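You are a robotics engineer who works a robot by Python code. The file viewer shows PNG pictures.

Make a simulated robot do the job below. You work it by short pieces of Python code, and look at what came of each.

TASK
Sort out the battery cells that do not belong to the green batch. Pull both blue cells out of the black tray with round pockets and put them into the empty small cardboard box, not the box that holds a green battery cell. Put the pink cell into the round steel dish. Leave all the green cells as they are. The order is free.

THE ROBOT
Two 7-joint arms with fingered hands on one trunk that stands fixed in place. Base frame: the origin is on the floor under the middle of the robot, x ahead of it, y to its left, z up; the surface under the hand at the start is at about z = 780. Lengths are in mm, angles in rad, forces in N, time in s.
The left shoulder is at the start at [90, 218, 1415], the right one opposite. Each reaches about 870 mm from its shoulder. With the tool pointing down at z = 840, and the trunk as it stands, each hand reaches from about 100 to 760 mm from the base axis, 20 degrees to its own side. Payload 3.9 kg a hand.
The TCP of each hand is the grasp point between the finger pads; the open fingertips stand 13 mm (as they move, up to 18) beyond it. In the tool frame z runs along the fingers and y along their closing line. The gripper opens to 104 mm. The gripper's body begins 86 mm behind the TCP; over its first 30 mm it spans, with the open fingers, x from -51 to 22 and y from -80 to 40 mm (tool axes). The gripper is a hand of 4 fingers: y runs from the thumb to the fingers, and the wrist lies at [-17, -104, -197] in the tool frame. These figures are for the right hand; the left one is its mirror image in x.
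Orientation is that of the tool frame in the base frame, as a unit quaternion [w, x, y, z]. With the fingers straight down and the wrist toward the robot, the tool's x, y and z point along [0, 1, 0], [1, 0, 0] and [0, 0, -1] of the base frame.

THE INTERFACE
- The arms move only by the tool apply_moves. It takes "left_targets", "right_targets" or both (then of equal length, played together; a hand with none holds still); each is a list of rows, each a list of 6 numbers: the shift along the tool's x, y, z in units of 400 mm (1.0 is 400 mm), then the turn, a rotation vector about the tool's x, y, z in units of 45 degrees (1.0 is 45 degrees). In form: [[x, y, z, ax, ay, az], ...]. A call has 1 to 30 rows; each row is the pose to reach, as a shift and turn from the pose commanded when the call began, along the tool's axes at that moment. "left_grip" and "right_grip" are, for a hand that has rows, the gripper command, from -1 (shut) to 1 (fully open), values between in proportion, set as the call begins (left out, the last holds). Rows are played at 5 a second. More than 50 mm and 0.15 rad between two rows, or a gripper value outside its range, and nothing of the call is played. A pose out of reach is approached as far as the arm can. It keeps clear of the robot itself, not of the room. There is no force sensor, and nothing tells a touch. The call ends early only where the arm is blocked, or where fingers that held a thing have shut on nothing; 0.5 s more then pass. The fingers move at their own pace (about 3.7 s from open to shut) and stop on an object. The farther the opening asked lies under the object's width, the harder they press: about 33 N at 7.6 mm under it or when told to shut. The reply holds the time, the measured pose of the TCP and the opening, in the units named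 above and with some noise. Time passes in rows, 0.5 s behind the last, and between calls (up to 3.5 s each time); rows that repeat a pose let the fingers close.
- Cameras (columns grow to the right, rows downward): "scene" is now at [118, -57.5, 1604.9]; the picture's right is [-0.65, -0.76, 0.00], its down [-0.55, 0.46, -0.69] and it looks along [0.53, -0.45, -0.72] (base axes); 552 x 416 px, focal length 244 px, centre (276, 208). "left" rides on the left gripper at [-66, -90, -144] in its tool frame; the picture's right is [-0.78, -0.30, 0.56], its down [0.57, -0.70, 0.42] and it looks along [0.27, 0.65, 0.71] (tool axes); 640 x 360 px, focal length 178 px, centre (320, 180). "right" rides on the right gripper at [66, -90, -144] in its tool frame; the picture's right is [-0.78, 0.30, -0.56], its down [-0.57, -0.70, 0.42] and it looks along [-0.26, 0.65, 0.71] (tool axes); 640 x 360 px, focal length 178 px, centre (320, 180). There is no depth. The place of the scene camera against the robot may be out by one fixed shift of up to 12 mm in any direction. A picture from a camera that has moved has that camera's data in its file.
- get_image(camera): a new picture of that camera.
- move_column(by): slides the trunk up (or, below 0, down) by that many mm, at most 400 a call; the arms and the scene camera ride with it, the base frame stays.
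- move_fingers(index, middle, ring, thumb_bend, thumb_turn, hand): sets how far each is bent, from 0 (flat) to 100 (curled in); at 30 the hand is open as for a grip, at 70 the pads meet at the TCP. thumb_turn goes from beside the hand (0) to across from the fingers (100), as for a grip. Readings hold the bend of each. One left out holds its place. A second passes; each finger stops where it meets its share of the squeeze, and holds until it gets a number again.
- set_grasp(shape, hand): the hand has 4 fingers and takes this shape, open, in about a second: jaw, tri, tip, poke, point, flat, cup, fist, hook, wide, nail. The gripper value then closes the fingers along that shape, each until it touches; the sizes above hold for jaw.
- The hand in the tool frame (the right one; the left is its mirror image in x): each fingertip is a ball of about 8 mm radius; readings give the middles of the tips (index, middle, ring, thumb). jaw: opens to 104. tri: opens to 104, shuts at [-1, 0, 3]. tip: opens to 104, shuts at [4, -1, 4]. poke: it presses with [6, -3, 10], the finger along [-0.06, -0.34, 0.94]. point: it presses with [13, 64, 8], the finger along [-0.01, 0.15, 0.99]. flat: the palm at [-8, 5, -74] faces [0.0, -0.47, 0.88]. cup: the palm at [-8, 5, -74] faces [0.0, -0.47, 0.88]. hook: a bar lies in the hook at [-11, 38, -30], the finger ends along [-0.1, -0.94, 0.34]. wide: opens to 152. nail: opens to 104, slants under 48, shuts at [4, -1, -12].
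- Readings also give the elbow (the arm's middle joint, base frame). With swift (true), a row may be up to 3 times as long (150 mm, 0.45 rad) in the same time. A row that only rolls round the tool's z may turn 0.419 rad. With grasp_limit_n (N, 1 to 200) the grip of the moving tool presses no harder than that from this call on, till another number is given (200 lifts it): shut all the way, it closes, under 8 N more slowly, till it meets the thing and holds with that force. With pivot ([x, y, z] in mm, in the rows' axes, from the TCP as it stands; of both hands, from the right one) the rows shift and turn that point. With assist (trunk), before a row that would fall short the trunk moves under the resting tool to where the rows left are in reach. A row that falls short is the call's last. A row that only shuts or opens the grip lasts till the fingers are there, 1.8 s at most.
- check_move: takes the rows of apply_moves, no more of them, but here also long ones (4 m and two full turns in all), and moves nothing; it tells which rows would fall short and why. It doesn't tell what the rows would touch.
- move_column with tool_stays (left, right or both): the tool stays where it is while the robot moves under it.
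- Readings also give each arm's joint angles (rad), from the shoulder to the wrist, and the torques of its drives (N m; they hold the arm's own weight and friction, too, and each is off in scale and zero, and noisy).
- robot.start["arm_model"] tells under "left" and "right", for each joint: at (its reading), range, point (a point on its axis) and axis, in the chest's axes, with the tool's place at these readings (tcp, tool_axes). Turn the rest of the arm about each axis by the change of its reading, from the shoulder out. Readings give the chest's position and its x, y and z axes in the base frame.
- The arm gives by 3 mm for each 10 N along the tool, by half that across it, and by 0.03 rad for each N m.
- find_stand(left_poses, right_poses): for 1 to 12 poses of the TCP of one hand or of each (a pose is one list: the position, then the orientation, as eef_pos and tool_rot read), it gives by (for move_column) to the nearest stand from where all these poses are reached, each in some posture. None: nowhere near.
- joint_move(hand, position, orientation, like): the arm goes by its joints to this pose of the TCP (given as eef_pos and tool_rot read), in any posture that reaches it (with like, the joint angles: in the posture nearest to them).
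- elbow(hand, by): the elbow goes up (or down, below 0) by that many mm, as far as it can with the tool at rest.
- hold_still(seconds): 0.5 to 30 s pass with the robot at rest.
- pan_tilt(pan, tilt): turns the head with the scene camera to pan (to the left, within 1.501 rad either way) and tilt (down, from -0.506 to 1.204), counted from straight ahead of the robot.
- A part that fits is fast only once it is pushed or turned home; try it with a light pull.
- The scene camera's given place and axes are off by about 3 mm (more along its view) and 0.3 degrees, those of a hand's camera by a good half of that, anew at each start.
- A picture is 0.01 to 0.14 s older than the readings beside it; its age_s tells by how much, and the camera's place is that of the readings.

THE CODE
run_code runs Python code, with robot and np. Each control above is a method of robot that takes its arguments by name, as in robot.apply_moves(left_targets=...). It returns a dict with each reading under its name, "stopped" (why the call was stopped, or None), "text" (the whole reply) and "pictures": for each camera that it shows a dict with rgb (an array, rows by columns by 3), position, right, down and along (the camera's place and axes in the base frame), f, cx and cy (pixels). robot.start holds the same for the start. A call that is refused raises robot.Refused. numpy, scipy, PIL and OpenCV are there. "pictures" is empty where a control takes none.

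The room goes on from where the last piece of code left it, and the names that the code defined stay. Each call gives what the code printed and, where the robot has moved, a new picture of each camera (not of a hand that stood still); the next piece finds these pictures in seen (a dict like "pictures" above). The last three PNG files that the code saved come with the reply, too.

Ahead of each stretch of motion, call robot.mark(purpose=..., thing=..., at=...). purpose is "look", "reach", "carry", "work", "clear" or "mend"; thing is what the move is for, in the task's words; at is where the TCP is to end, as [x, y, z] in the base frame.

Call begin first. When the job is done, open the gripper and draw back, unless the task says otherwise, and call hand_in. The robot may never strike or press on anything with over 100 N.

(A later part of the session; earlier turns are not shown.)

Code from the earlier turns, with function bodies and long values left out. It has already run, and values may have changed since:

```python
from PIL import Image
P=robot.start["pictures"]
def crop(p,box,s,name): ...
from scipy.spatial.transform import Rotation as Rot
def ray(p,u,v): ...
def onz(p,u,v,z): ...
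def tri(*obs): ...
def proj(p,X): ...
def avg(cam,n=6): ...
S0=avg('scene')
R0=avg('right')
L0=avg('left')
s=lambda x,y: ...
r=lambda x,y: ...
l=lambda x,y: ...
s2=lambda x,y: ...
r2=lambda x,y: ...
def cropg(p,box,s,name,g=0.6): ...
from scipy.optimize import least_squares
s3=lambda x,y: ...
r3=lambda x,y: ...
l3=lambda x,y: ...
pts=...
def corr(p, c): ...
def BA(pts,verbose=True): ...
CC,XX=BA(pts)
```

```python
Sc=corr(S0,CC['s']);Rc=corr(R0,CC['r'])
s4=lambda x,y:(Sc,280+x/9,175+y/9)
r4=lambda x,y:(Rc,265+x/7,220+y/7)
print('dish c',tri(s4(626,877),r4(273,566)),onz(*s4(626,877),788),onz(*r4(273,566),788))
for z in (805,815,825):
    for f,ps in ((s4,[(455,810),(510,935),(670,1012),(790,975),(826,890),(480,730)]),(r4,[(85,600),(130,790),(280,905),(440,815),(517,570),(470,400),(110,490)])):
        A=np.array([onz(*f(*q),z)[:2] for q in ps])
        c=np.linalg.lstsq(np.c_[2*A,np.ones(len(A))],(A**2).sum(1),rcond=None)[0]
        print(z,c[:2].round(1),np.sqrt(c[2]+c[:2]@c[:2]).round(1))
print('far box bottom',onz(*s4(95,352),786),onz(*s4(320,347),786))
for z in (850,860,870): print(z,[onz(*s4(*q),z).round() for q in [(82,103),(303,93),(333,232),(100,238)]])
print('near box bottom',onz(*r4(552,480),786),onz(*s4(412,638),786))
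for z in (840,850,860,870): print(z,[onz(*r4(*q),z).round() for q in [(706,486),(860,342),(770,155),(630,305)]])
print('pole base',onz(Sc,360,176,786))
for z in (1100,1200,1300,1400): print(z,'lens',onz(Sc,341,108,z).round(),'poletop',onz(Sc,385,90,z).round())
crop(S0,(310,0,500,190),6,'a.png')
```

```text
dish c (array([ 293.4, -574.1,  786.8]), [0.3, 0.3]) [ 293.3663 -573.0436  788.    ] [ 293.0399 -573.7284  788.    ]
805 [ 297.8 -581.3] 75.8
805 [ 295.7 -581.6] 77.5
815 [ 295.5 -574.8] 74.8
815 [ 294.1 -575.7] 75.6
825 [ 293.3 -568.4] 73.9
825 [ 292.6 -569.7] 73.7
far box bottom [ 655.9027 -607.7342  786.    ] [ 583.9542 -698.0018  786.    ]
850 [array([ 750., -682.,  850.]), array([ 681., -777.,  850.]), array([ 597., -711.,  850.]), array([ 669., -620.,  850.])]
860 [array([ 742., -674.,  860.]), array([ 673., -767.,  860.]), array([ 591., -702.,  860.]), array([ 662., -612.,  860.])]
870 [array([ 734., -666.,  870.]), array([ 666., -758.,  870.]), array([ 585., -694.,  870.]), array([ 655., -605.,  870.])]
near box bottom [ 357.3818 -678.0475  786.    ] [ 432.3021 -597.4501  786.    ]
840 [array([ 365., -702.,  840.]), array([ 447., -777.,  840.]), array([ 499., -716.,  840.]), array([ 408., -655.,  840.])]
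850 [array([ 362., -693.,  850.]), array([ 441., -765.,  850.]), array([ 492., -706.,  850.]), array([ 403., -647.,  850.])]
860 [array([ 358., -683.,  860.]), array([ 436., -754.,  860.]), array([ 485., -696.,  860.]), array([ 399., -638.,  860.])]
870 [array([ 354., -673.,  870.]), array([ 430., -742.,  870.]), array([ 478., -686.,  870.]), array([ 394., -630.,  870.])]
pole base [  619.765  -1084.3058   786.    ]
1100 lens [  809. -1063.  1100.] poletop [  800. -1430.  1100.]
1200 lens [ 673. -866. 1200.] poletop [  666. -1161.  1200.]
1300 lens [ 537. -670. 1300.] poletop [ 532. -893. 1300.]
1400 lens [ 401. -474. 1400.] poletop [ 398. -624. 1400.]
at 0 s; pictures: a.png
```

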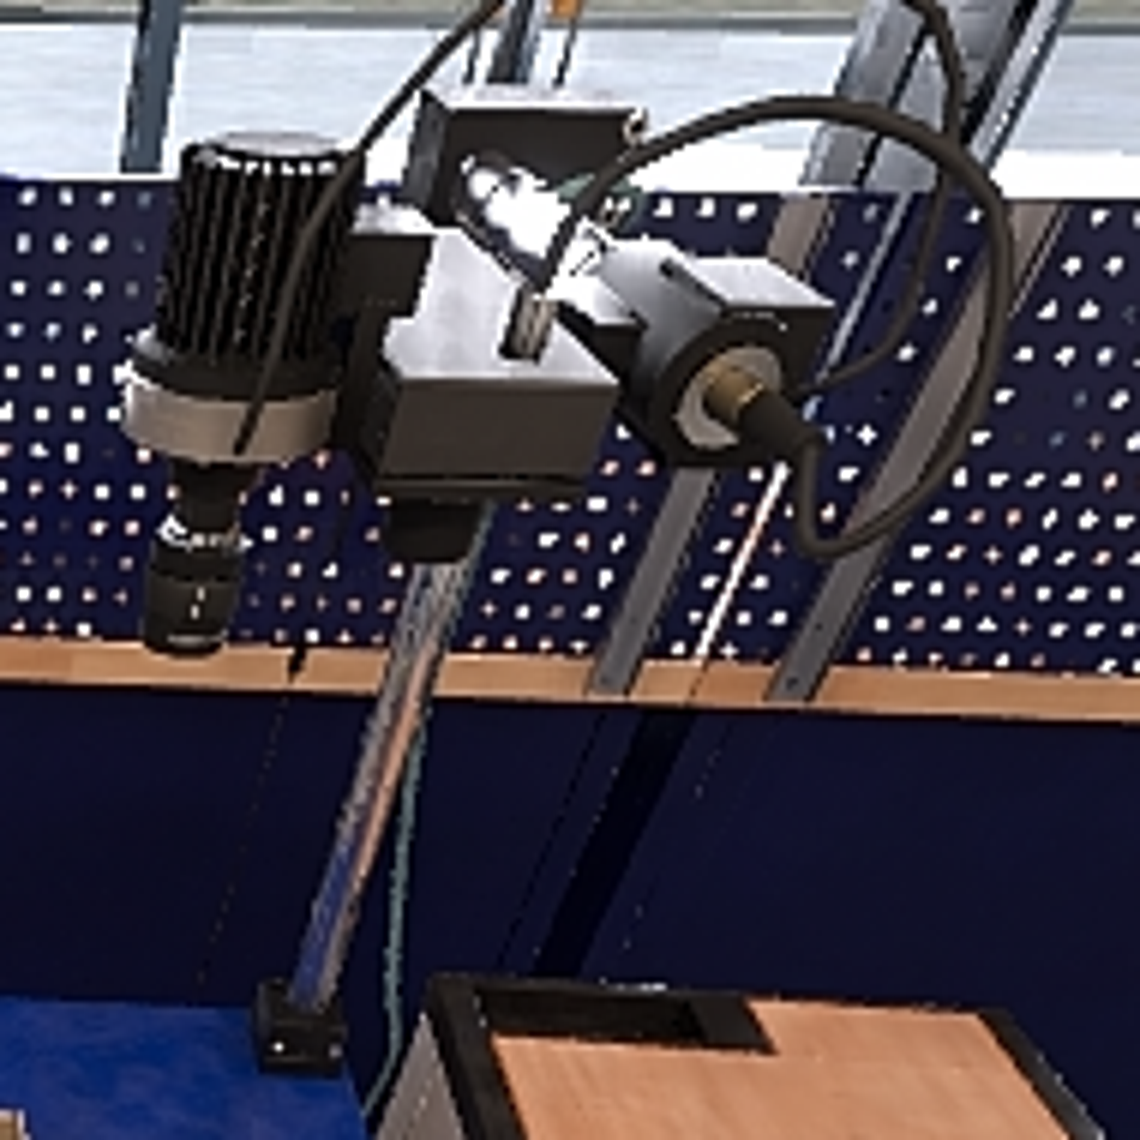

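```python
from scipy.spatial.transform import Slerp
def q2R(q): return Rot.from_quat([q[1],q[2],q[3],q[0]])
def R2q(R): q=R.as_quat(); return [float(q[3]),float(q[0]),float(q[1]),float(q[2])]
Rdown=Rot.from_matrix(np.array([[0,1,0],[1,0,0],[0,0,-1]]).T)
def yaw(d): return Rot.from_euler('z',d,degrees=True)*Rdown
cmd={'p':np.array(robot.start['right_eef_pos'],float),'R':yaw(0)}
def gv(w): return float(np.clip(2*w/104-1,-1,1))
def rows_of(poses,c=None):
    c=c or cmd
    return [list(map(float,np.r_[c['R'].inv().apply(np.array(p)-c['p'])/400,(c['R'].inv()*R).as_rotvec()/(np.pi/4)])) for p,R in poses]
def path(wps,step=36,rstep=0.11,blend=30,c=None,ramp=2.0):
    # wps: list of (pos,R); rounded corners, eased ends
    c=c or cmd
    W=[(c['p'],c['R'])]+[(np.array(p,float),R) for p,R in wps]
    L=[max(np.linalg.norm(b[0]-a[0]),(a[1].inv()*b[1]).magnitude()/rstep*step,1e-3) for a,b in zip(W,W[1:])]
    T=np.r_[0,np.cumsum(L)];PP=np.array([w[0] for w in W]);RV=np.array([(c['R'].inv()*w[1]).as_rotvec() for w in W])
    n=int(np.ceil(T[-1]/step+ramp))
    k=np.arange(n)+0.5;v=np.minimum(1,np.minimum(k,n-k)/ramp);ts=np.cumsum(v)/v.sum()*T[-1]
    out=[]
    for t in ts:
        h=max(0,min(blend,t,T[-1]-t));tt=np.linspace(t-h,t+h,15)
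        p=np.array([np.interp(tt,T,PP[:,i]).mean() for i in range(3)])
        rv=np.array([np.interp(tt,T,RV[:,i]).mean() for i in range(3)])
        out.append((p,c['R']*Rot.from_rotvec(rv)))
    return out
def show(o):
    print('t',o['time'],'stopped',o['stopped'])
    for k in('right_eef_pos','right_tool_rot','right_width','right_bend','right_fingertips','right_joint angles','right_joint torques','right_elbow','chest position'): print(' ',k,o.get(k))
    print('  cmd',cmd['p'].round(1),'rot err',np.round((cmd['R'].inv()*q2R(o['right_tool_rot'])).as_rotvec(),3))
def play(poses,grip=None,**kw):
    a=dict(right_targets=rows_of(poses),**kw)
    if grip is not None: a['right_grip']=grip
    o=robot.apply_moves(**a)
    cmd['p'],cmd['R']=np.array(poses[-1][0],float),poses[-1][1]
    show(o)
    if o['stopped']: print(o['text'])
    return o
def chk(wps): 
    o=robot.check_move(right_targets=rows_of(wps)); print(o['text']); return o
Y=yaw(45.6)
chk([((291,-387,870),Y),((291,-387,802),Y),((291,-387,870),Y),((293,-574,870),yaw(20)),((293,-574,806),yaw(20)),((293,-574,900),yaw(20)),((390,-325,910),Y),((390,-325,845),Y),((390,-325,960),Y),((420,-690,960),yaw(-42)),((420,-690,845),yaw(-42))])
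chk([((390,-325,960),Y),((420,-690,960),yaw(48)),((420,-690,845),yaw(48))])
chk([((390,-325,960),Y),((665,-690,960),yaw(-42)),((665,-690,845),yaw(-42))])
print(robot.find_stand(right_poses=[[665,-690,845]+R2q(yaw(-40)),[665,-690,960]+R2q(yaw(-40)),[390,-325,845]+R2q(Y),[390,-325,960]+R2q(Y),[476,-239,845]+R2q(yaw(0))])['text'])
for z in range(1300,1600,50): print(z,proj(Sc,[625,-1090,z]))
```

```text
every row is in reach
right fingertips at the last pose, as now bent (base frame): [[473.0, -722.0, 842.0], [458.0, -740.0, 841.0], [441.0, -757.0, 845.0], [376.0, -651.0, 844.0]]
right hand would fall short: row 2, 3 (row 2: the arm is stretched; short by 33.0 mm and 0.0 rad; the last pose is in reach with the trunk moved by -250.0 mm; with assist the robot looks for a place from which the rows are in reach)
right fingertips at the last pose, as now bent (base frame): [[451.0, -640.0, 842.0], [469.0, -654.0, 841.0], [486.0, -671.0, 845.0], [381.0, -736.0, 844.0]]
right hand would fall short: row 2, 3 (row 2: the arm is stretched; short by 59.0 mm and 0.192 rad; the last pose is in reach with the trunk moved by -300.0 mm; with assist the robot looks for a place from which the rows are in reach)
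right fingertips at the last pose, as now bent (base frame): [[718.0, -722.0, 842.0], [703.0, -740.0, 841.0], [686.0, -757.0, 845.0], [621.0, -651.0, 844.0]]
by: None
1300 [392.1788  70.8017]
1350 [396.7113  56.189 ]
1400 [401.6118  40.3899]
1450 [406.9269  23.2539]
1500 [412.7118   4.6037]
1550 [419.0314 -15.7707]
at 0 s; pictures: scene
```

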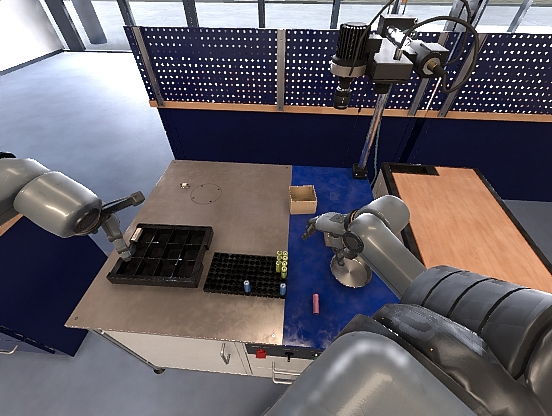

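```python
robot.mark(purpose="reach",thing="pink cell",at=[291,-387,803])
o=robot.set_grasp(shape="tri",hand="right");show(o)
o=play(path([((291,-387,865),Y)],step=26,rstep=0.10),grip=gv(44))
```

```text
t 0.9 stopped None
  right_eef_pos [324.5, -407.1, 1066.8]
  right_tool_rot [0.0, 0.708, 0.707, 0.0]
  right_width 103.7
  right_bend [30.0, 30.0, 93.0, 30.0, 98.0]
  right_fingertips [[11.8, 59.0, 3.2], [-11.2, 59.8, 3.6], [-29.9, -7.1, -50.9], [0.2, -60.5, 0.9]]
  right_joint angles [-0.721, 0.424, 0.36, 2.499, 0.667, -1.196, -0.035]
  right_joint torques [-0.41, 4.81, 4.25, 9.28, -0.6, 0.8, 0.06]
  right_elbow [-109.4, -333.5, 1197.6]
  chest position [-1.1, -0.8, 1399.5]
  cmd [ 324.7 -407.1 1066.7] rot err [0.    0.    0.001]
t 3.3 stopped None
  right_eef_pos [292.2, -388.5, 864.0]
  right_tool_rot [0.001, 0.377, 0.926, 0.002]
  right_width 43.1
  right_bend [53.0, 53.0, 95.0, 53.0, 100.0]
  right_fingertips [[8.7, 29.7, 3.4], [-11.5, 29.4, 3.0], [-29.8, -6.5, -54.4], [-0.2, -29.8, 3.1]]
  right_joint angles [-0.625, 0.621, 0.113, 1.908, 1.255, -0.955, -1.143]
  right_joint torques [0.31, 6.93, 4.91, 8.26, -0.15, 0.23, 0.13]
  right_elbow [-76.5, -382.5, 1202.9]
  chest position [0.9, 0.4, 1401.3]
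  cmd [ 291. -387.  865.] rot err [-0.004 -0.    -0.002]
at 3 s; pictures: scene, right
```

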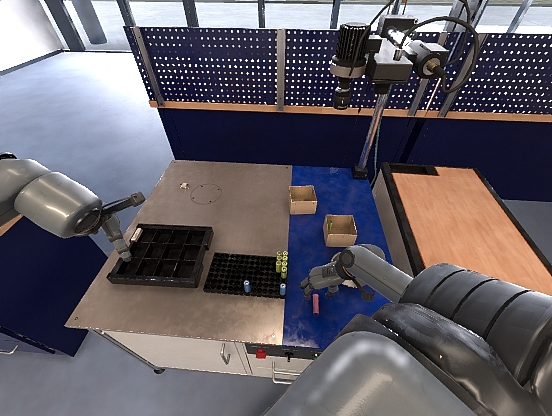

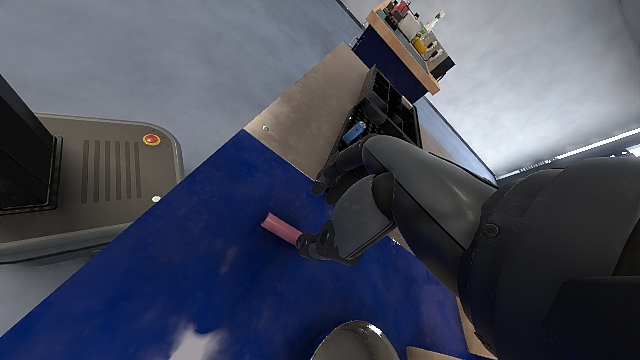

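```python
S1=avg('scene');R1=avg('right');S1['cam']='s';R1['cam']='r'
print(R1['position'],S1['position'])
cropg(S1,(280,175,370,255),12,'a.png',0.8)
cropg(R1,(230,100,390,280),7,'b.png',0.7)
show(robot.get_image(camera='right'))
```

```text
[ 180.4 -407.  1008.2] [ 118.   -57.6 1605.8]
Traceback (most recent call last):
  File "code9", line 6, in <module>
    show(robot.get_image(camera='right'))
    ~~~~^^^^^^^^^^^^^^^^^^^^^^^^^^^^^^^^^
  File "code7", line 28, in show
    print('t',o['time'],'stopped',o['stopped'])
              ~^^^^^^^^
KeyError: 'time'
at 3 s; pictures: a.png, b.png
```

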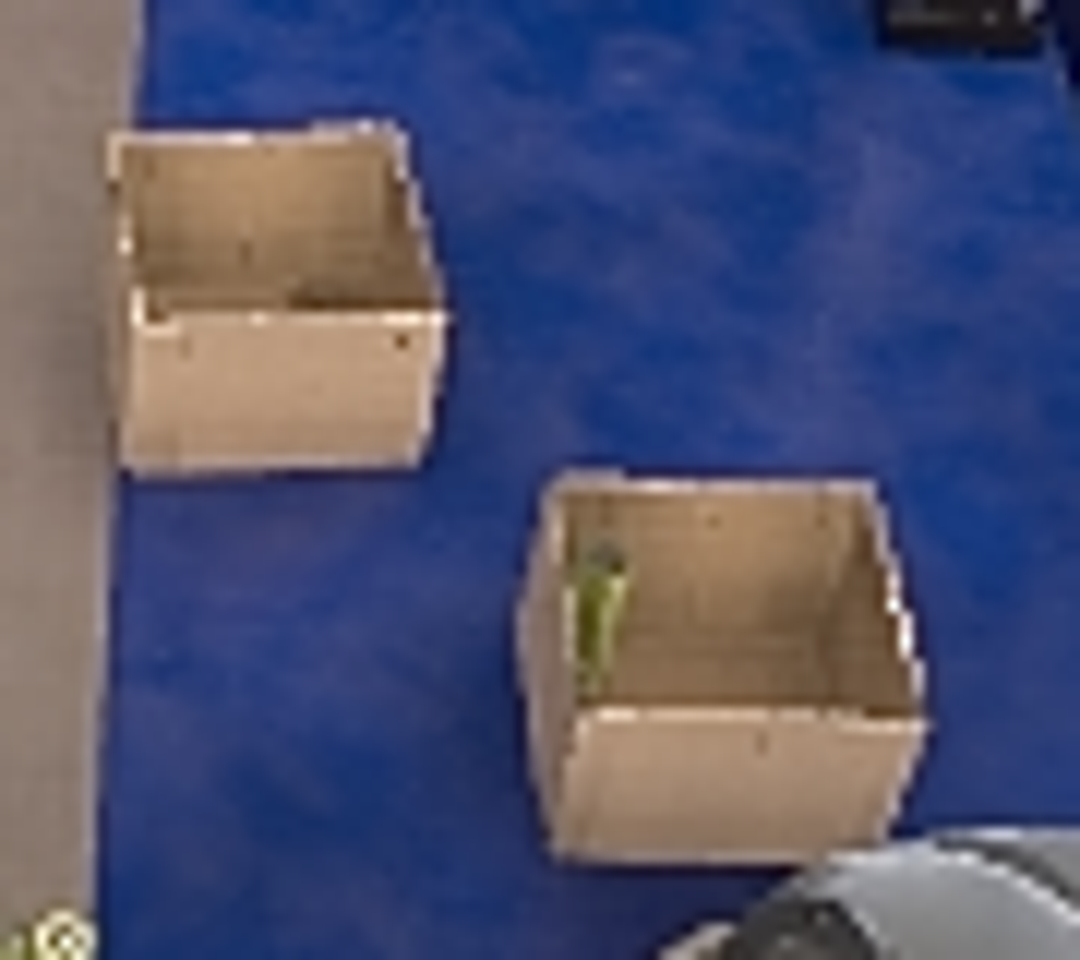

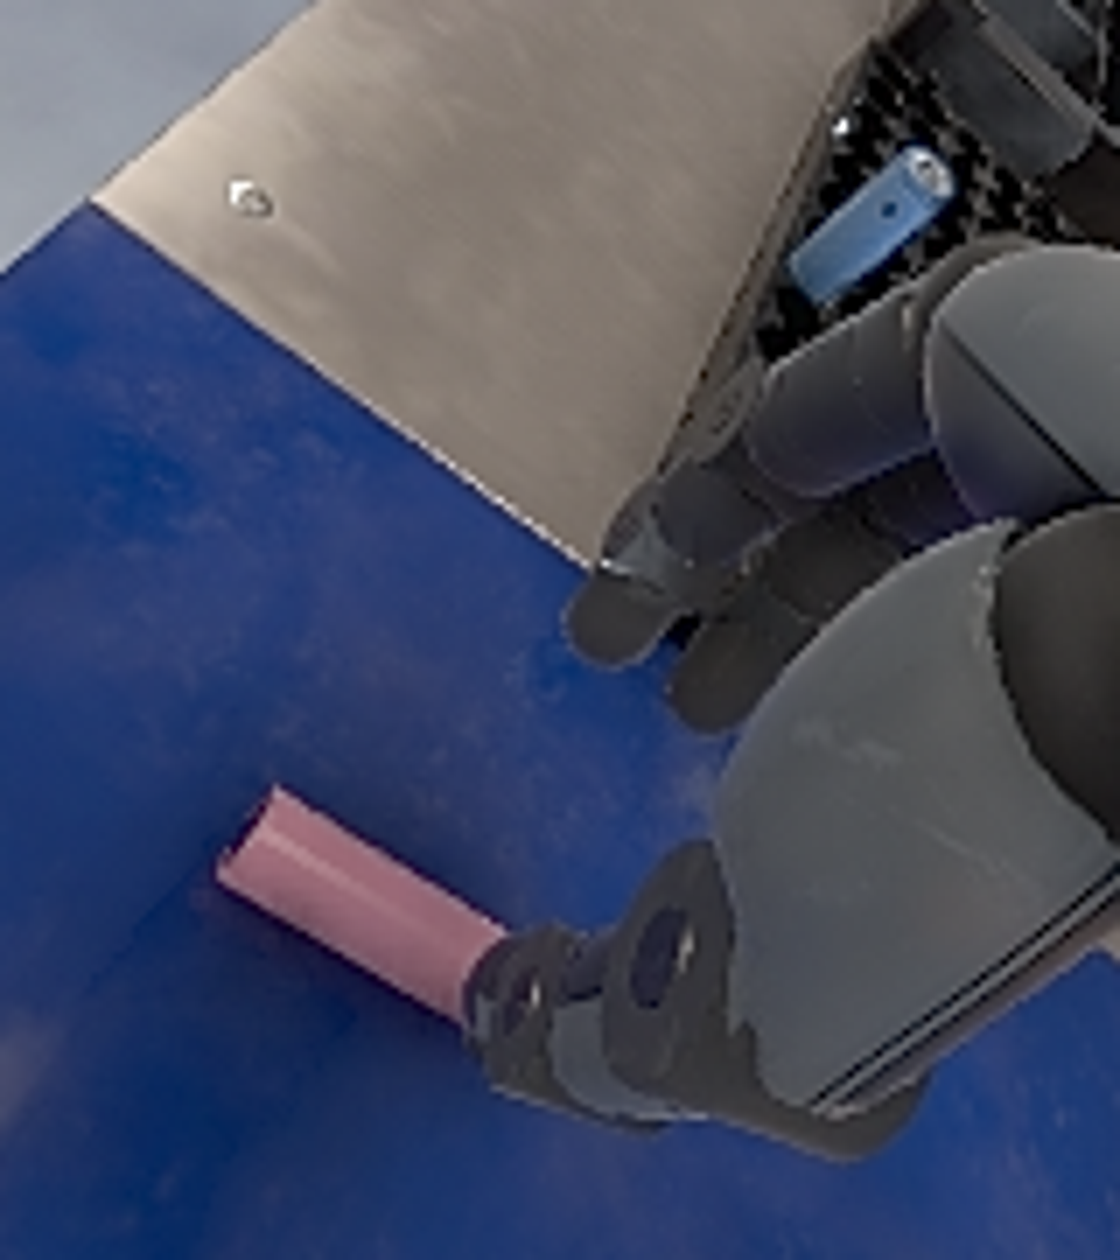

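```python
r5=lambda x,y:(R1,230+x/7,100+y/7)
pts['T_screw'].append(r5(250,197));pts['T_near'].append(r5(90,197));pts['C_B1'].append(r5(931,173));pts['P_near'].append(r5(246,829))
pts['dish']=[(S0,280+626/9,175+877/9),(R0,265+273/7,220+566/7)]
CC,XX=BA(pts)
R1c=corr(R1,CC['r']);Rc=corr(R0,CC['r'])
Rm=q2R(o['right_tool_rot'])
for t in o['right_fingertips']:
    print(t,(proj(R1c,np.array(o['right_eef_pos'])+Rm.apply(t))-[230,100])*7)
z=XX['P_near'][2]
print([onz(R1c,230+x/7,100+y/7,z).round(1) for x,y in[(277,785),(215,873),(507,932),(463,1022)]])
```

```text
rms 0.5936992794843027
[[ 5.6255 -6.1827 -3.3975  0.005   0.0014  0.0001]
 [ 0.313   1.7271 -0.271  -0.0005 -0.0013  0.0005]
 [-0.0175 -0.8882  0.8139 -0.0016  0.0014 -0.001 ]]
[783.1288 852.1009 792.5391] [2.3147 2.0324 3.0175]
T_sc1 [1101.8 -396.1  783.2] [3.6 2.2 2.4]
T_sc2 [1022.5 -447.4  783.2] [3.2 2.1 2.4]
T_sc3 [ 971.2 -371.   783.2] [2.9 1.9 2.4]
T_sc4 [1047.6 -318.   783.3] [3.4 2.  2.4]
T_corner [1428.3 -378.   783. ] [5.7 2.7 2.4]
T_screw [ 309.6 -218.   783. ] [0.9 1.6 2.3]
T_near [ 271.3 -223.   783.2] [0.9 1.6 2.3]
trayNL [ 576.5 -122.8  804.3] [1.5 1.7 2.6]
trayFL [ 685.7 -231.2  805. ] [1.9 1.6 2.7]
binFR [ 784.5 -279.9  830.7] [2.4 1.7 2.7]
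binx1 [ 729.5 -108.7  825.5] [2.1 1.8 2.8]
binx2 [ 776.7 -153.3  829.7] [2.4 1.8 2.8]
C_B1 [ 477.4 -240.4  852.1] [1.2 1.4 1.9]
C_B2 [ 390.4 -326.7  852.2] [1.1 1.3 2.1]
C_G1 [ 435.  -372.5  852.1] [1.2 1.3 2.1]
C_G4 [ 480.5 -418.3  852.1] [1.4 1.3 2.1]
C_G5 [ 465.4 -373.3  852. ] [1.3 1.3 2.1]
P_far [ 313.4 -412.5  792.6] [1.  1.1 3.1]
P_near [ 266.9 -367.   792.5] [0.8 1.  2.9]
dish [ 292.7 -579.7  781.3] [ 2.9 10.4 18.4]
[8.7, 29.7, 3.4] [621.2772 622.5928]
[-11.5, 29.4, 3.0] [718.1459 692.19  ]
[-29.8, -6.5, -54.4] [1059.6523  844.4537]
[-0.2, -29.8, 3.1] [537.4191 994.4536]
[array([ 274.4, -360.4,  792.5]), array([ 259.7, -373.3,  792.5]), array([ 311.5, -397.8,  792.5]), array([ 297.1, -410.5,  792.5])]
at 3 s; pictures: none, as the robot has not moved
```

```python
robot.mark(purpose="reach",thing="pink cell",at=[290,-389,794])
o=play(path([((289.8,-389,794),Y)],step=18))
o=play([(cmd['p'],cmd['R'])],grip=-1,grasp_limit_n=12)
R2=avg('right',3);cropg(R2,(260,130,390,260),7,'b.png',0.7)
```

```text
t 4.8 stopped None
  right_eef_pos [290.8, -389.2, 792.2]
  right_tool_rot [-0.001, 0.378, 0.926, 0.002]
  right_width 43.1
  right_bend [53.0, 53.0, 95.0, 53.0, 100.0]
  right_fingertips [[8.7, 29.7, 3.4], [-11.5, 29.4, 3.0], [-29.8, -6.5, -54.4], [-0.2, -29.8, 3.1]]
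  right_joint angles [-0.506, 0.567, 0.033, 1.651, 1.286, -0.88, -1.307]
  right_joint torques [1.25, 6.25, 4.2, 7.16, -0.21, 0.35, 0.06]
  right_elbow [-48.8, -373.9, 1179.5]
  chest position [1.0, 0.3, 1401.3]
  cmd [ 289.8 -389.   794. ] rot err [-0.003  0.003  0.   ]
t 6.9 stopped None
  right_eef_pos [290.3, -389.1, 792.7]
  right_tool_rot [-0.001, 0.378, 0.926, 0.001]
  right_width 10.5
  right_bend [67.0, 67.0, 99.0, 63.0, 100.0]
  right_fingertips [[8.3, 11.1, 4.5], [-10.4, 10.7, 5.0], [-29.5, -7.2, -60.6], [0.3, -18.3, 2.5]]
  right_joint angles [-0.508, 0.569, 0.033, 1.653, 1.283, -0.88, -1.304]
  right_joint torques [1.12, 6.58, 4.2, 7.59, -0.08, 0.24, 0.02]
  right_elbow [-48.8, -373.9, 1179.5]
  chest position [0.7, 0.7, 1401.3]
  cmd [ 289.8 -389.   794. ] rot err [-0.001  0.003  0.   ]
at 7 s; pictures: scene, right, b.png
```

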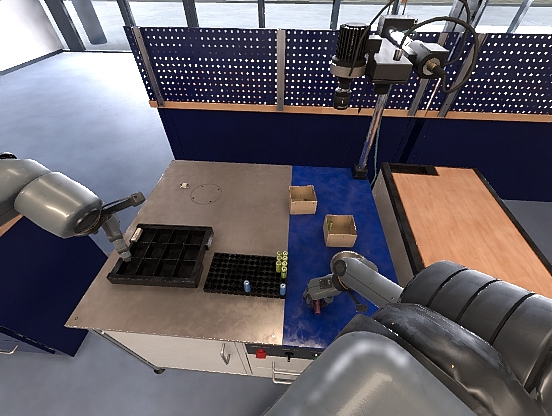

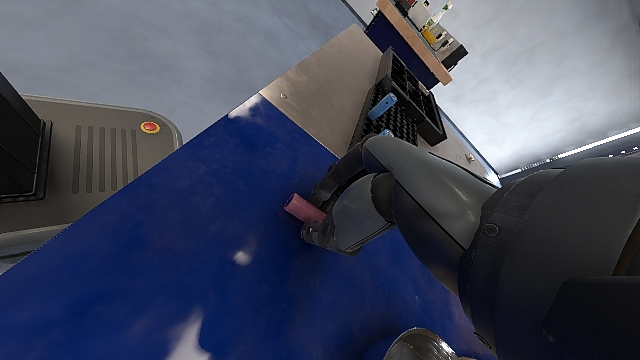

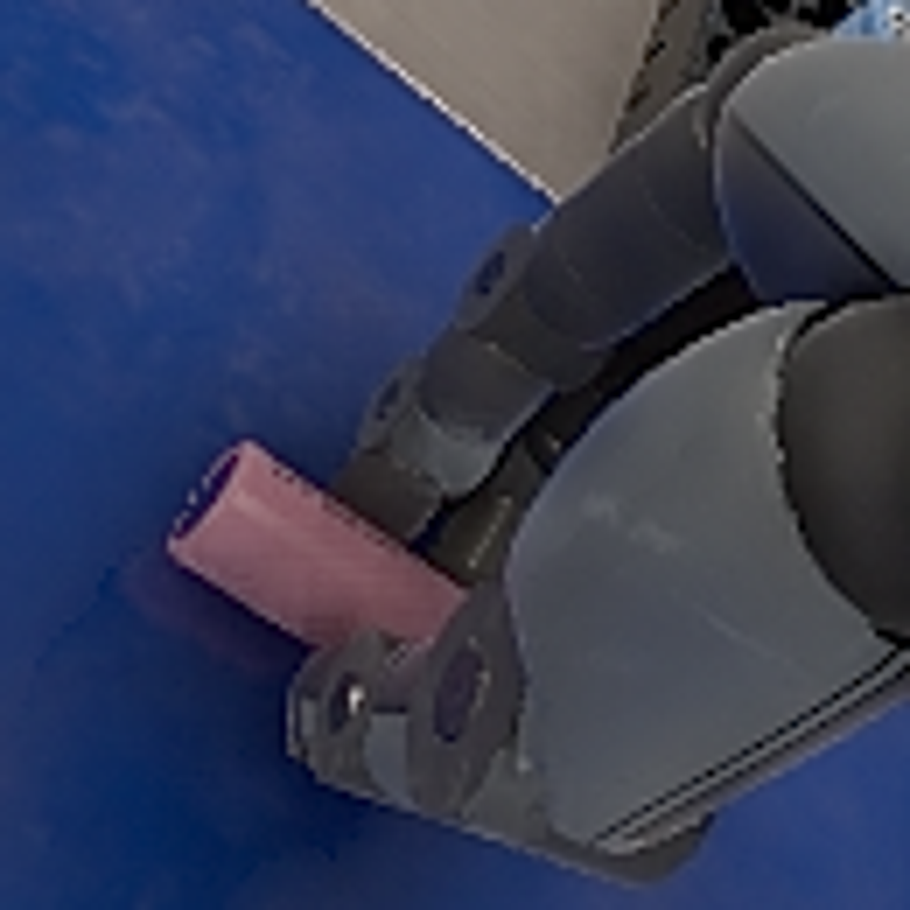

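```python
R2['cam']='r';R2c=corr(R2,CC['r'])
def totool(o,X): return q2R(o['right_tool_rot']).inv().apply(np.array(X)-np.array(o['right_eef_pos']))
for z in(786,789,792,795,798):
    print(z,[totool(o,onz(R2c,260+x/7,130+y/7,z)).round(1) for x,y in[(246,440),(167,546),(206,493),(468,590),(310,648)]])
for z in (805,810,815):
    for f,ps in ((lambda x,y:(corr(S0,CC['s']),280+x/9,175+y/9),[(455,810),(510,935),(670,1012),(790,975),(826,890),(480,730)]),(r4,[(85,600),(130,790),(280,905),(440,815),(517,570),(470,400),(110,490)])):
        A=np.array([onz(*f(*q),z)[:2] for q in ps])
        c=np.linalg.lstsq(np.c_[2*A,np.ones(len(A))],(A**2).sum(1),rcond=None)[0]
        print(z,c[:2].round(1),np.sqrt(c[2]+c[:2]@c[:2]).round(1))
cropg(R2,(250,70,420,160),7,'b.png',0.7)
chk([((290,-389,860),Y),((294,-578,860),yaw(25)),((294,-578,796),yaw(25))]);
```

```text
786 [array([29. ,  9.8,  6.8]), array([ 32. , -11.7,   6.8]), array([30.7, -1.4,  6.8]), array([-13.8,  10. ,   6.7]), array([  7.1, -13.1,   6.7])]
789 [array([29.8,  7.8,  3.8]), array([ 32.7, -13.3,   3.8]), array([31.4, -3.2,  3.8]), array([-12.2,   7.9,   3.7]), array([  8.2, -14.7,   3.7])]
792 [array([30.5,  5.8,  0.8]), array([ 33.4, -14.9,   0.8]), array([32. , -5. ,  0.8]), array([-10.6,   5.9,   0.7]), array([  9.4, -16.2,   0.7])]
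795 [array([31.2,  3.7, -2.2]), array([ 34. , -16.5,  -2.2]), array([32.7, -6.8, -2.2]), array([-9.1,  3.9, -2.3]), array([ 10.5, -17.8,  -2.3])]
798 [array([31.9,  1.7, -5.2]), array([ 34.7, -18.1,  -5.2]), array([33.4, -8.7, -5.2]), array([-7.5,  1.9, -5.3]), array([ 11.7, -19.4,  -5.3])]
805 [ 296.1 -583.3] 76.1
805 [ 294.3 -584. ] 77.5
810 [ 295.  -580.1] 75.6
810 [ 293.6 -581.1] 76.6
815 [ 293.8 -576.8] 75.2
815 [ 292.8 -578.1] 75.6
every row is in reach
right fingertips at the last pose, as now bent (base frame): [[301.0, -567.0, 792.0], [309.0, -585.0, 792.0], [301.0, -610.0, 856.0], [279.0, -587.0, 793.0]]
at 7 s; pictures: scene, b.png
```

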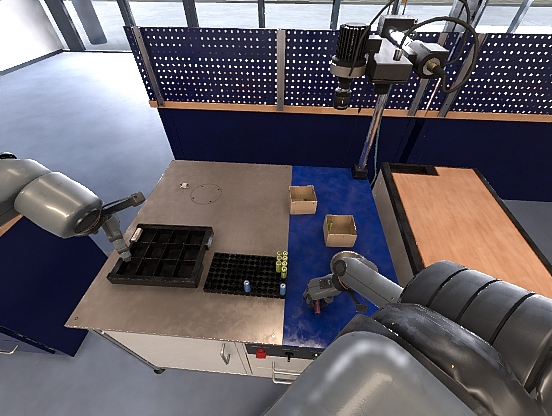

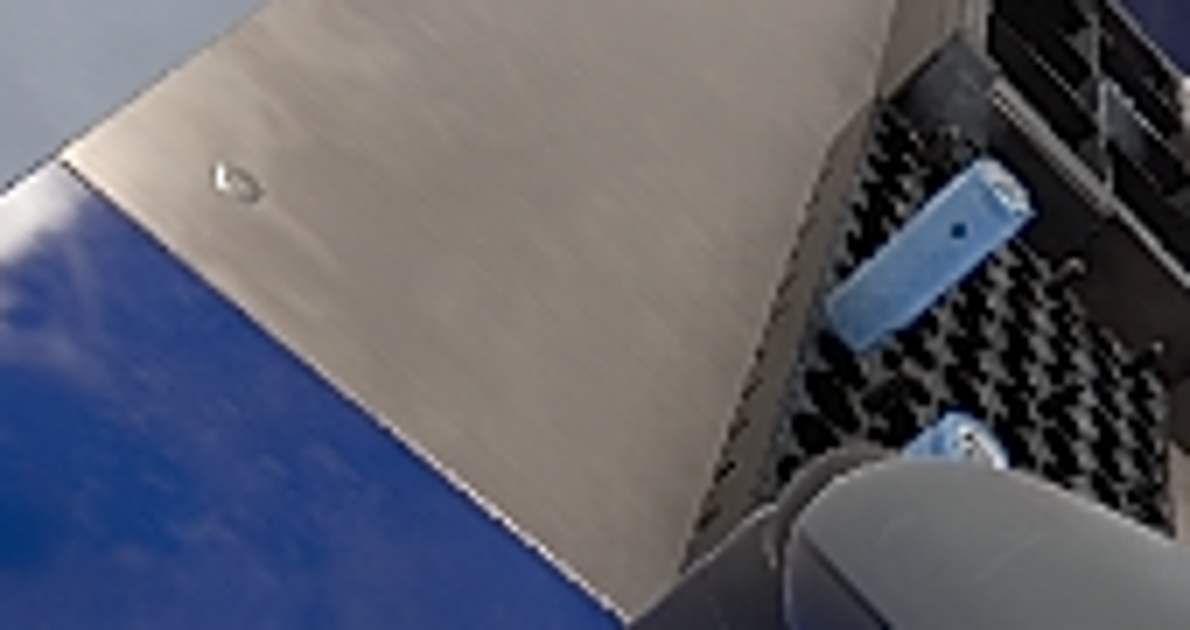

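```python
S2=avg('scene',4);S2['cam']='s';o2=o
r6=lambda x,y:(R2,250+x/7,70+y/7)
pts['T_screw'].append(r6(238,182));pts['T_near'].append(r6(62,156));pts['C_B1'].append(r6(1007,186));pts['C_B2'].append(r6(973,445))
CC,XX=BA(pts)
Yd=yaw(35)
ps=path([((290,-389,860),Y),((294,-578,860),Yd),((294,-578,802),Yd)],step=28,blend=35)
c=robot.check_move(right_targets=rows_of(ps));print(c['text'])
if 'every row' in c['text']:
    robot.mark(purpose="carry",thing="pink cell",at=[294,-578,796])
    o=play(ps)
    R3=avg('right',3);R3['cam']='r';cropg(R3,(200,110,420,320),5,'b.png',0.7)
```

```text
rms 0.6384172120675163
[[ 5.4672 -5.1078 -4.7611  0.0053  0.0011  0.0012]
 [-0.9518  1.6729 -0.7435 -0.0005 -0.0006  0.001 ]
 [-0.7604 -0.4769  0.7235 -0.0018  0.0005 -0.001 ]]
[781.5541 851.6367 790.1578] [1.9351 1.7563 2.7192]
T_sc1 [1104.1 -395.8  781.6] [3.1 2.1 2.1]
T_sc2 [1024.4 -447.2  781.6] [2.8 2.1 2. ]
T_sc3 [ 973.  -370.7  781.6] [2.5 1.9 2. ]
T_sc4 [1049.7 -317.5  781.7] [2.9 2.  2.1]
T_corner [1432.1 -377.8  781.4] [5.  2.7 2.1]
T_screw [ 309.3 -216.7  781.3] [0.9 1.3 1.9]
T_near [ 271.3 -221.7  781.6] [0.9 1.3 1.9]
trayNL [ 576.6 -121.6  803.5] [1.4 1.4 2.4]
trayFL [ 686.2 -230.3  804.1] [1.7 1.4 2.5]
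binFR [ 785.2 -279.1  829.9] [2.2 1.6 2.6]
binx1 [ 730.1 -107.5  824.7] [2.  1.5 2.7]
binx2 [ 777.4 -152.2  828.8] [2.2 1.5 2.7]
C_B1 [ 477.4 -239.6  851.6] [1.1 1.1 1.7]
C_B2 [ 389.6 -324.8  851.8] [1.  1.  1.7]
C_G1 [ 434.7 -371.5  851.6] [1.1 1.2 1.9]
C_G4 [ 480.1 -417.4  851.6] [1.3 1.2 1.9]
C_G5 [ 465.  -372.3  851.5] [1.2 1.2 1.9]
P_far [ 313.3 -411.9  790.2] [1.  1.  2.8]
P_near [ 266.6 -366.3  790.1] [0.8 0.9 2.6]
dish [ 292.5 -580.   778.6] [ 2.9 10.4 18.4]
every row is in reach
right fingertips at the last pose, as now bent (base frame): [[299.0, -567.0, 798.0], [310.0, -582.0, 798.0], [306.0, -608.0, 862.0], [280.0, -590.0, 799.0]]
t 10.1 stopped None
  right_eef_pos [296.8, -579.4, 807.2]
  right_tool_rot [0.002, 0.463, 0.886, 0.0]
  right_width 9.9
  right_bend [67.0, 67.0, 100.0, 63.0, 100.0]
  right_fingertips [[8.3, 11.1, 4.5], [-10.4, 10.7, 5.0], [-30.0, -4.8, -64.1], [0.3, -18.3, 2.5]]
  right_joint angles [-0.227, 0.726, 0.279, 1.038, 1.559, -1.073, -1.595]
  right_joint torques [0.89, 8.37, 1.94, 3.39, -0.44, 0.33, -0.17]
  right_elbow [33.9, -421.9, 1191.0]
  chest position [-0.9, 3.1, 1400.5]
  cmd [ 294. -578.  802.] rot err [-0.002 -0.004  0.003]
at 10 s; pictures: scene, right, b.png
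```

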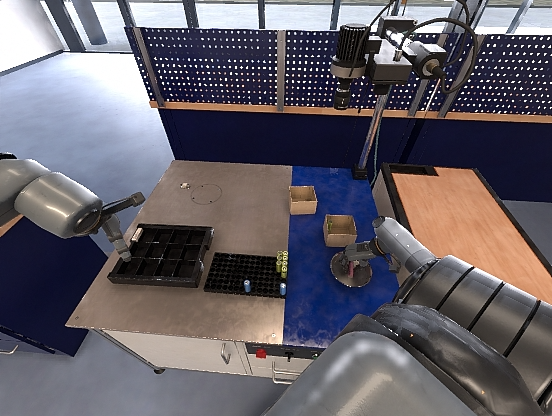

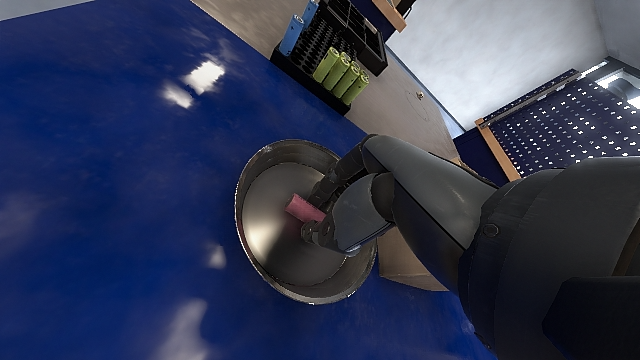

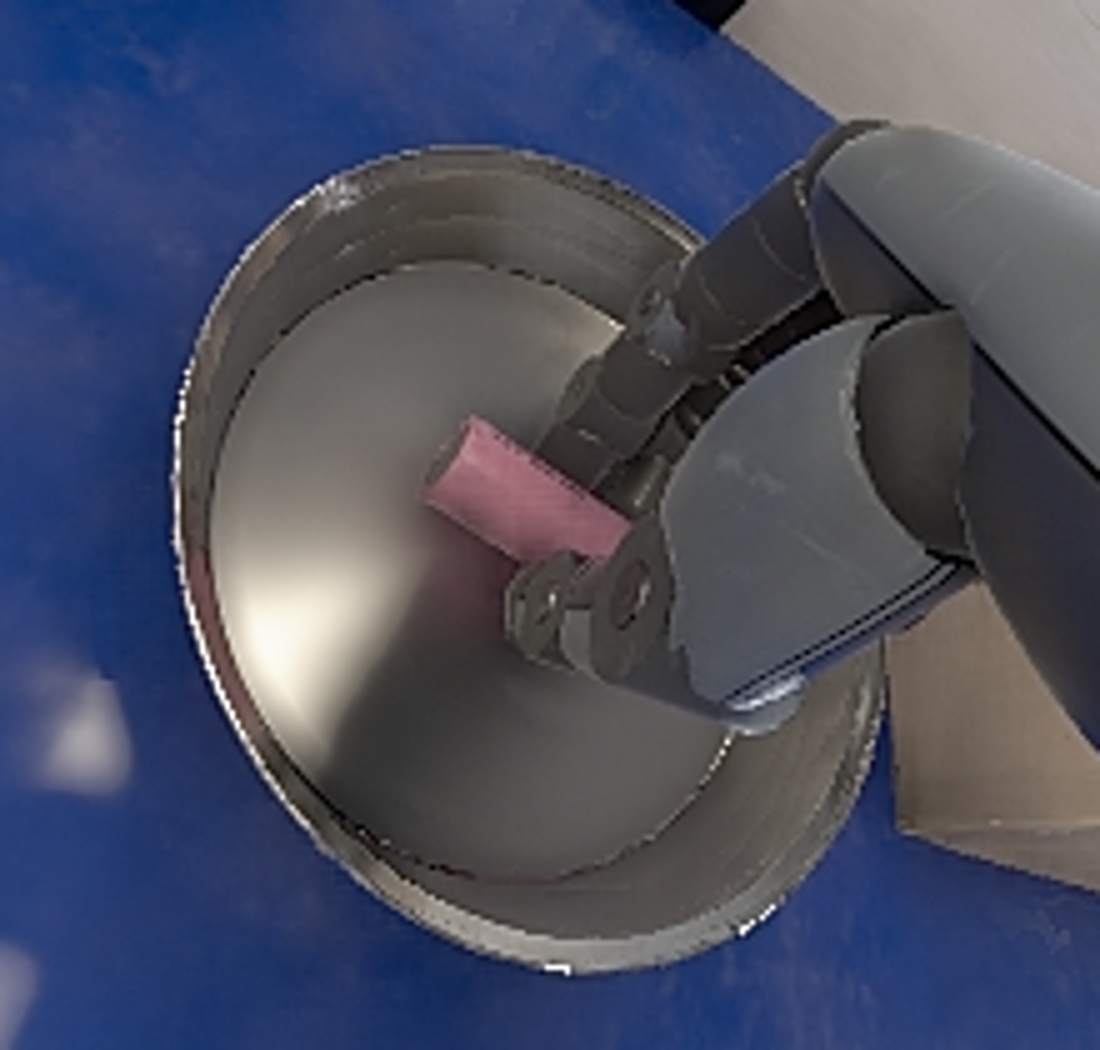

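```python
st=robot.start;Rs=q2R(st['right_tool_rot'])
camM=Rs.inv().as_matrix()@np.array([P['right'][k] for k in('right','down','along')]).T
camP=Rs.inv().apply(np.array(P['right']['position'])-st['right_eef_pos'])
def tcp_of(p):
    Rw=Rot.from_matrix(np.array([p[k] for k in('right','down','along')]).T@np.linalg.inv(camM))
    return np.array(p['position'])-Rw.apply(camP),Rw
for p in(R1,R2,R3,seen['right']): print(tcp_of(p)[0].round(1),p.get('age_s'))
R3=avg('right',4);R3['cam']='r';print(tcp_of(R3)[0])
cropg(R3,(200,110,420,320),5,'b.png',0.7)
cropg(R3,(255,0,400,125),8,'a.png',0.7)
R3c=corr(R3,CC['r']);Rc=corr(R0,CC['r'])
def circ(A):
    A=np.array(A)[:,:2];c=np.linalg.lstsq(np.c_[2*A,np.ones(len(A))],(A**2).sum(1),rcond=None)[0]
    return c[:2].round(1),np.sqrt(c[2]+c[:2]@c[:2]).round(1)
for z in(778,782,786,790):
    print(z,circ([onz(R3c,200+x/5,110+y/5,z) for x,y in[(450,262),(600,310),(300,318),(212,510),(250,700),(360,835),(530,882),(700,780)]]),circ([onz(*r4(*q),z) for q in[(398,410),(437,560),(400,720),(240,828),(125,750),(97,620)]]))
```

```text
[ 290.7 -387.9  864.5] 0.048
[ 288.5 -389.4  794.5] 0.026
[ 295.6 -577.2  807.4] 0.027
[ 295.6 -577.2  807.4] 0.027
[ 295.6417 -577.1527  807.3779]
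778 (array([ 301.3, -572.5]), np.float64(69.5)) (array([ 293.3, -582.9]), np.float64(64.9))
782 (array([ 298.5, -572.6]), np.float64(67.8)) (array([ 292.7, -580.7]), np.float64(64.3))
786 (array([ 295.8, -572.7]), np.float64(66.2)) (array([ 292.1, -578.5]), np.float64(63.7))
790 (array([ 293. , -572.8]), np.float64(64.6)) (array([ 291.6, -576.2]), np.float64(63.1))
at 10 s; pictures: b.png, a.png
```

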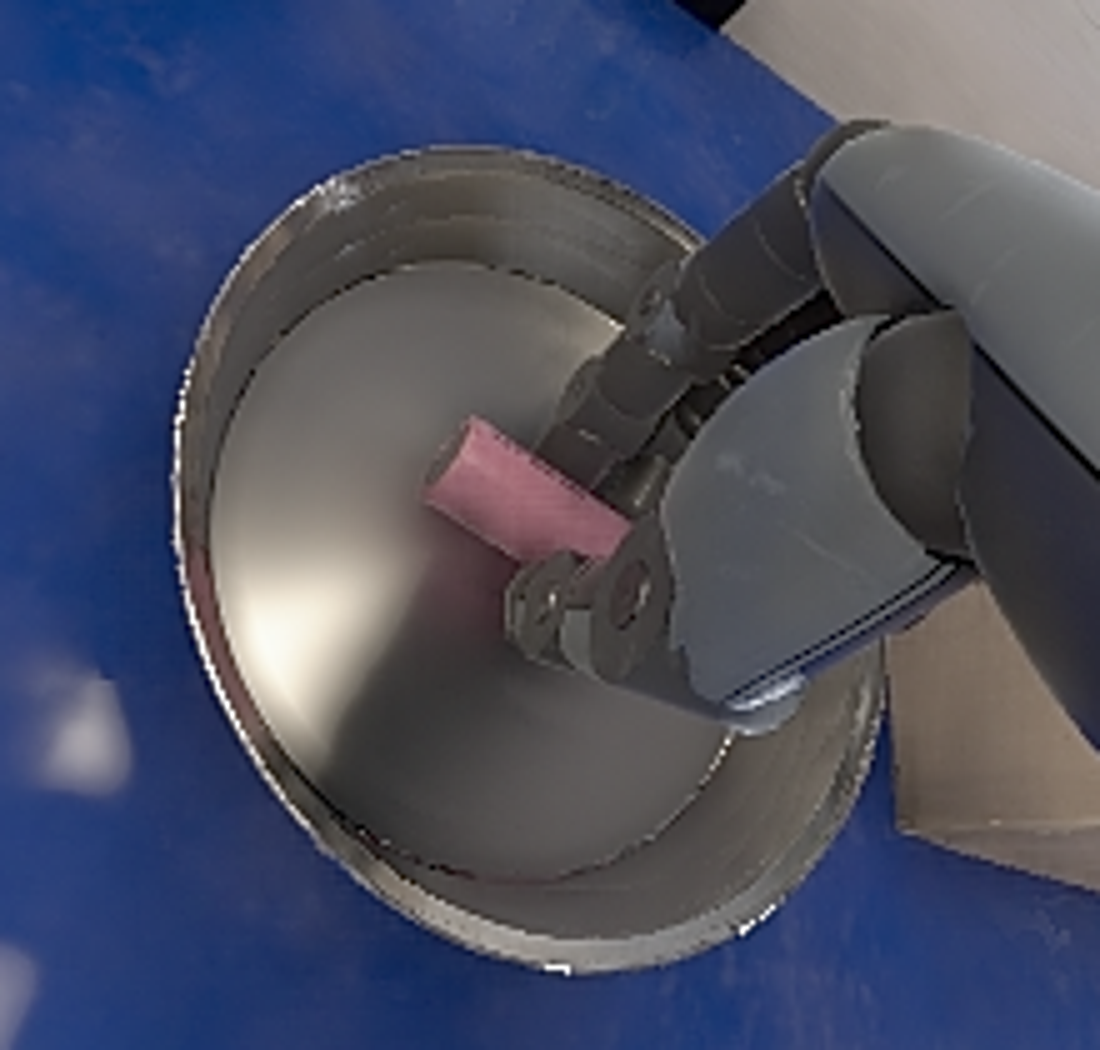

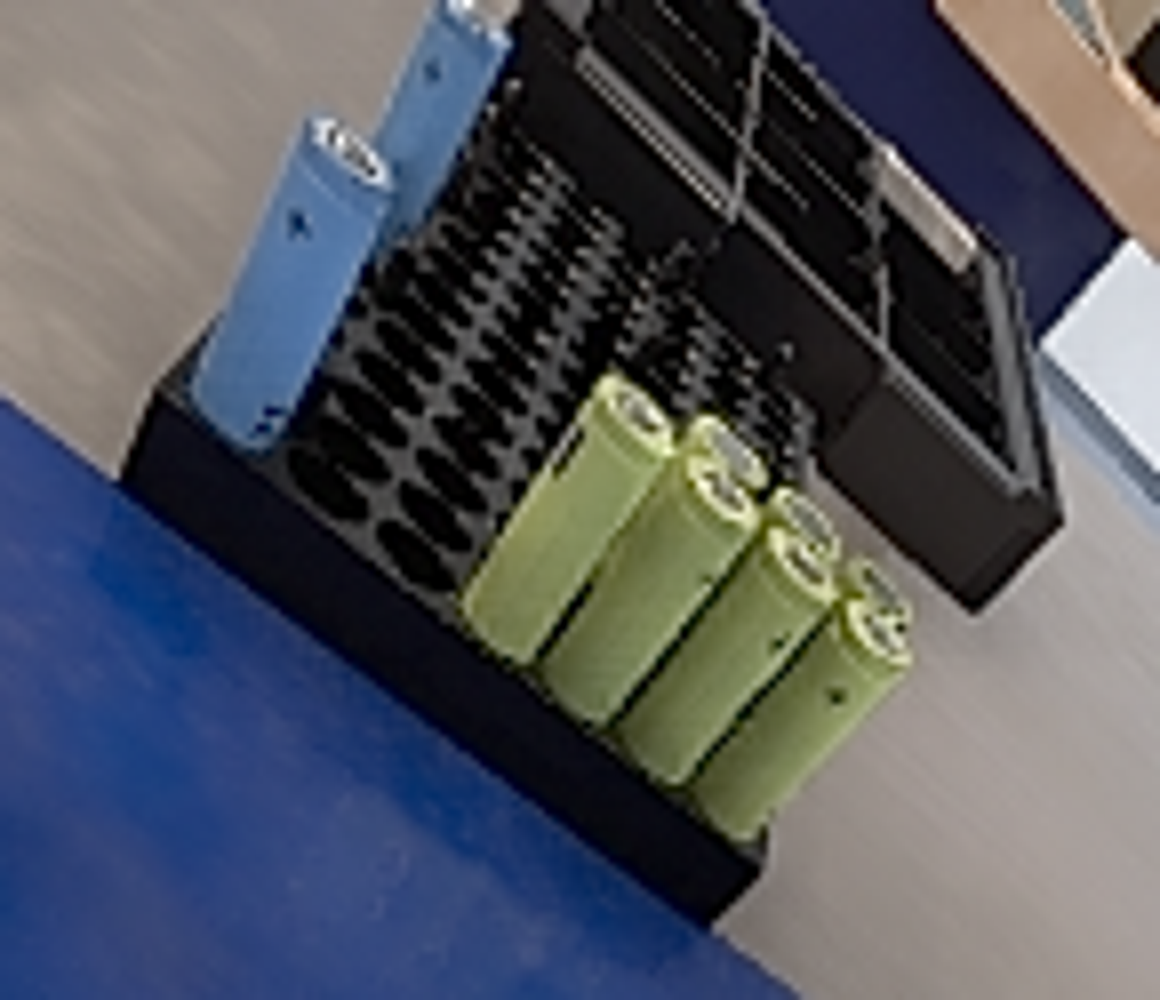

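```python
r7=lambda x,y:(R3,255+x/8,y/8)
pts['C_B2'].append(r7(350,154));pts['C_G1'].append(r7(636,411));pts['C_G4'].append(r7(878,630));pts['C_G5'].append(r7(729,450));pts['binFR'].append(r7(1064,520))
CC,XX=BA(pts,False)
for k in XX:
    if k[0]=='C':print(k,XX[k].round(1))
Sc=corr(S1,CC['s'])
sb=lambda x,y:(Sc,280+x/12,175+y/12)
print('far bottom',onz(*sb(124,472),780).round(1),onz(*sb(421,466),780).round(1))
for z in(855,860,865,870):print(z,[onz(*sb(*q),z).round() for q in[(113,140),(402,130),(444,316),(137,319)]])
print('near bottom',onz(*sb(553,860),780).round(1),onz(*sb(518,620),780).round(1))
for z in(855,860,865,870):print(z,[onz(*sb(*q),z).round() for q in[(553,483),(874,486),(925,722),(583,714)]])
S2c=corr(S2,CC['s'])
from PIL import ImageDraw
cropg(S2,(290,240,380,330),12,'a.png',0.7)
im=Image.open('a.png');d=ImageDraw.Draw(im)
p2,Rw=tcp_of(R2)
for y in range(-100,61,20):
    for z in range(-120,21,20):
        u=(proj(S2c,p2+Rw.apply([0,y,z]))-[290,240])*12
        d.ellipse([u[0]-3,u[1]-3,u[0]+3,u[1]+3],fill='yellow' if y and z else 'red')
im.save('a.png')
cropg(R2,(280,120,500,300),6,'b.png',0.6)
im=Image.open('b.png');d=ImageDraw.Draw(im);R2c=corr(R2,CC['r'])
for y in range(-100,61,10):
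    for z in range(-100,21,10):
        u=(proj(R2c,p2+Rw.apply([0,y,z]))-[280,120])*6
        d.ellipse([u[0]-2,u[1]-2,u[0]+2,u[1]+2],fill='yellow' if y%50 and z%50 else 'red')
im.save('b.png')
```

```text
C_B1 [ 478.6 -238.9  850.7]
C_B2 [ 390.8 -324.6  850.4]
C_G1 [ 435.3 -371.   850.6]
C_G4 [ 480.9 -416.9  850.7]
C_G5 [ 465.6 -371.8  850.6]
far bottom [ 659.8 -611.   780. ] [ 587.2 -701.1  780. ]
855 [array([ 745., -680.,  855.]), array([ 675., -771.,  855.]), array([ 592., -706.,  855.]), array([ 665., -618.,  855.])]
860 [array([ 741., -676.,  860.]), array([ 672., -767.,  860.]), array([ 589., -702.,  860.]), array([ 661., -614.,  860.])]
865 [array([ 737., -672.,  865.]), array([ 668., -762.,  865.]), array([ 585., -697.,  865.]), array([ 657., -611.,  865.])]
870 [array([ 733., -668.,  870.]), array([ 664., -757.,  870.]), array([ 582., -693.,  870.]), array([ 654., -607.,  870.])]
near bottom [ 429.9 -600.   780. ] [ 510.3 -671.4  780. ]
855 [array([ 509., -673.,  855.]), array([ 435., -758.,  855.]), array([ 359., -685.,  855.]), array([ 434., -603.,  855.])]
860 [array([ 506., -669.,  860.]), array([ 433., -753.,  860.]), array([ 358., -681.,  860.]), array([ 432., -599.,  860.])]
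865 [array([ 504., -665.,  865.]), array([ 431., -749.,  865.]), array([ 356., -677.,  865.]), array([ 430., -596.,  865.])]
870 [array([ 501., -661.,  870.]), array([ 428., -744.,  870.]), array([ 354., -673.,  870.]), array([ 427., -592.,  870.])]
at 10 s; pictures: a.png, b.png
```

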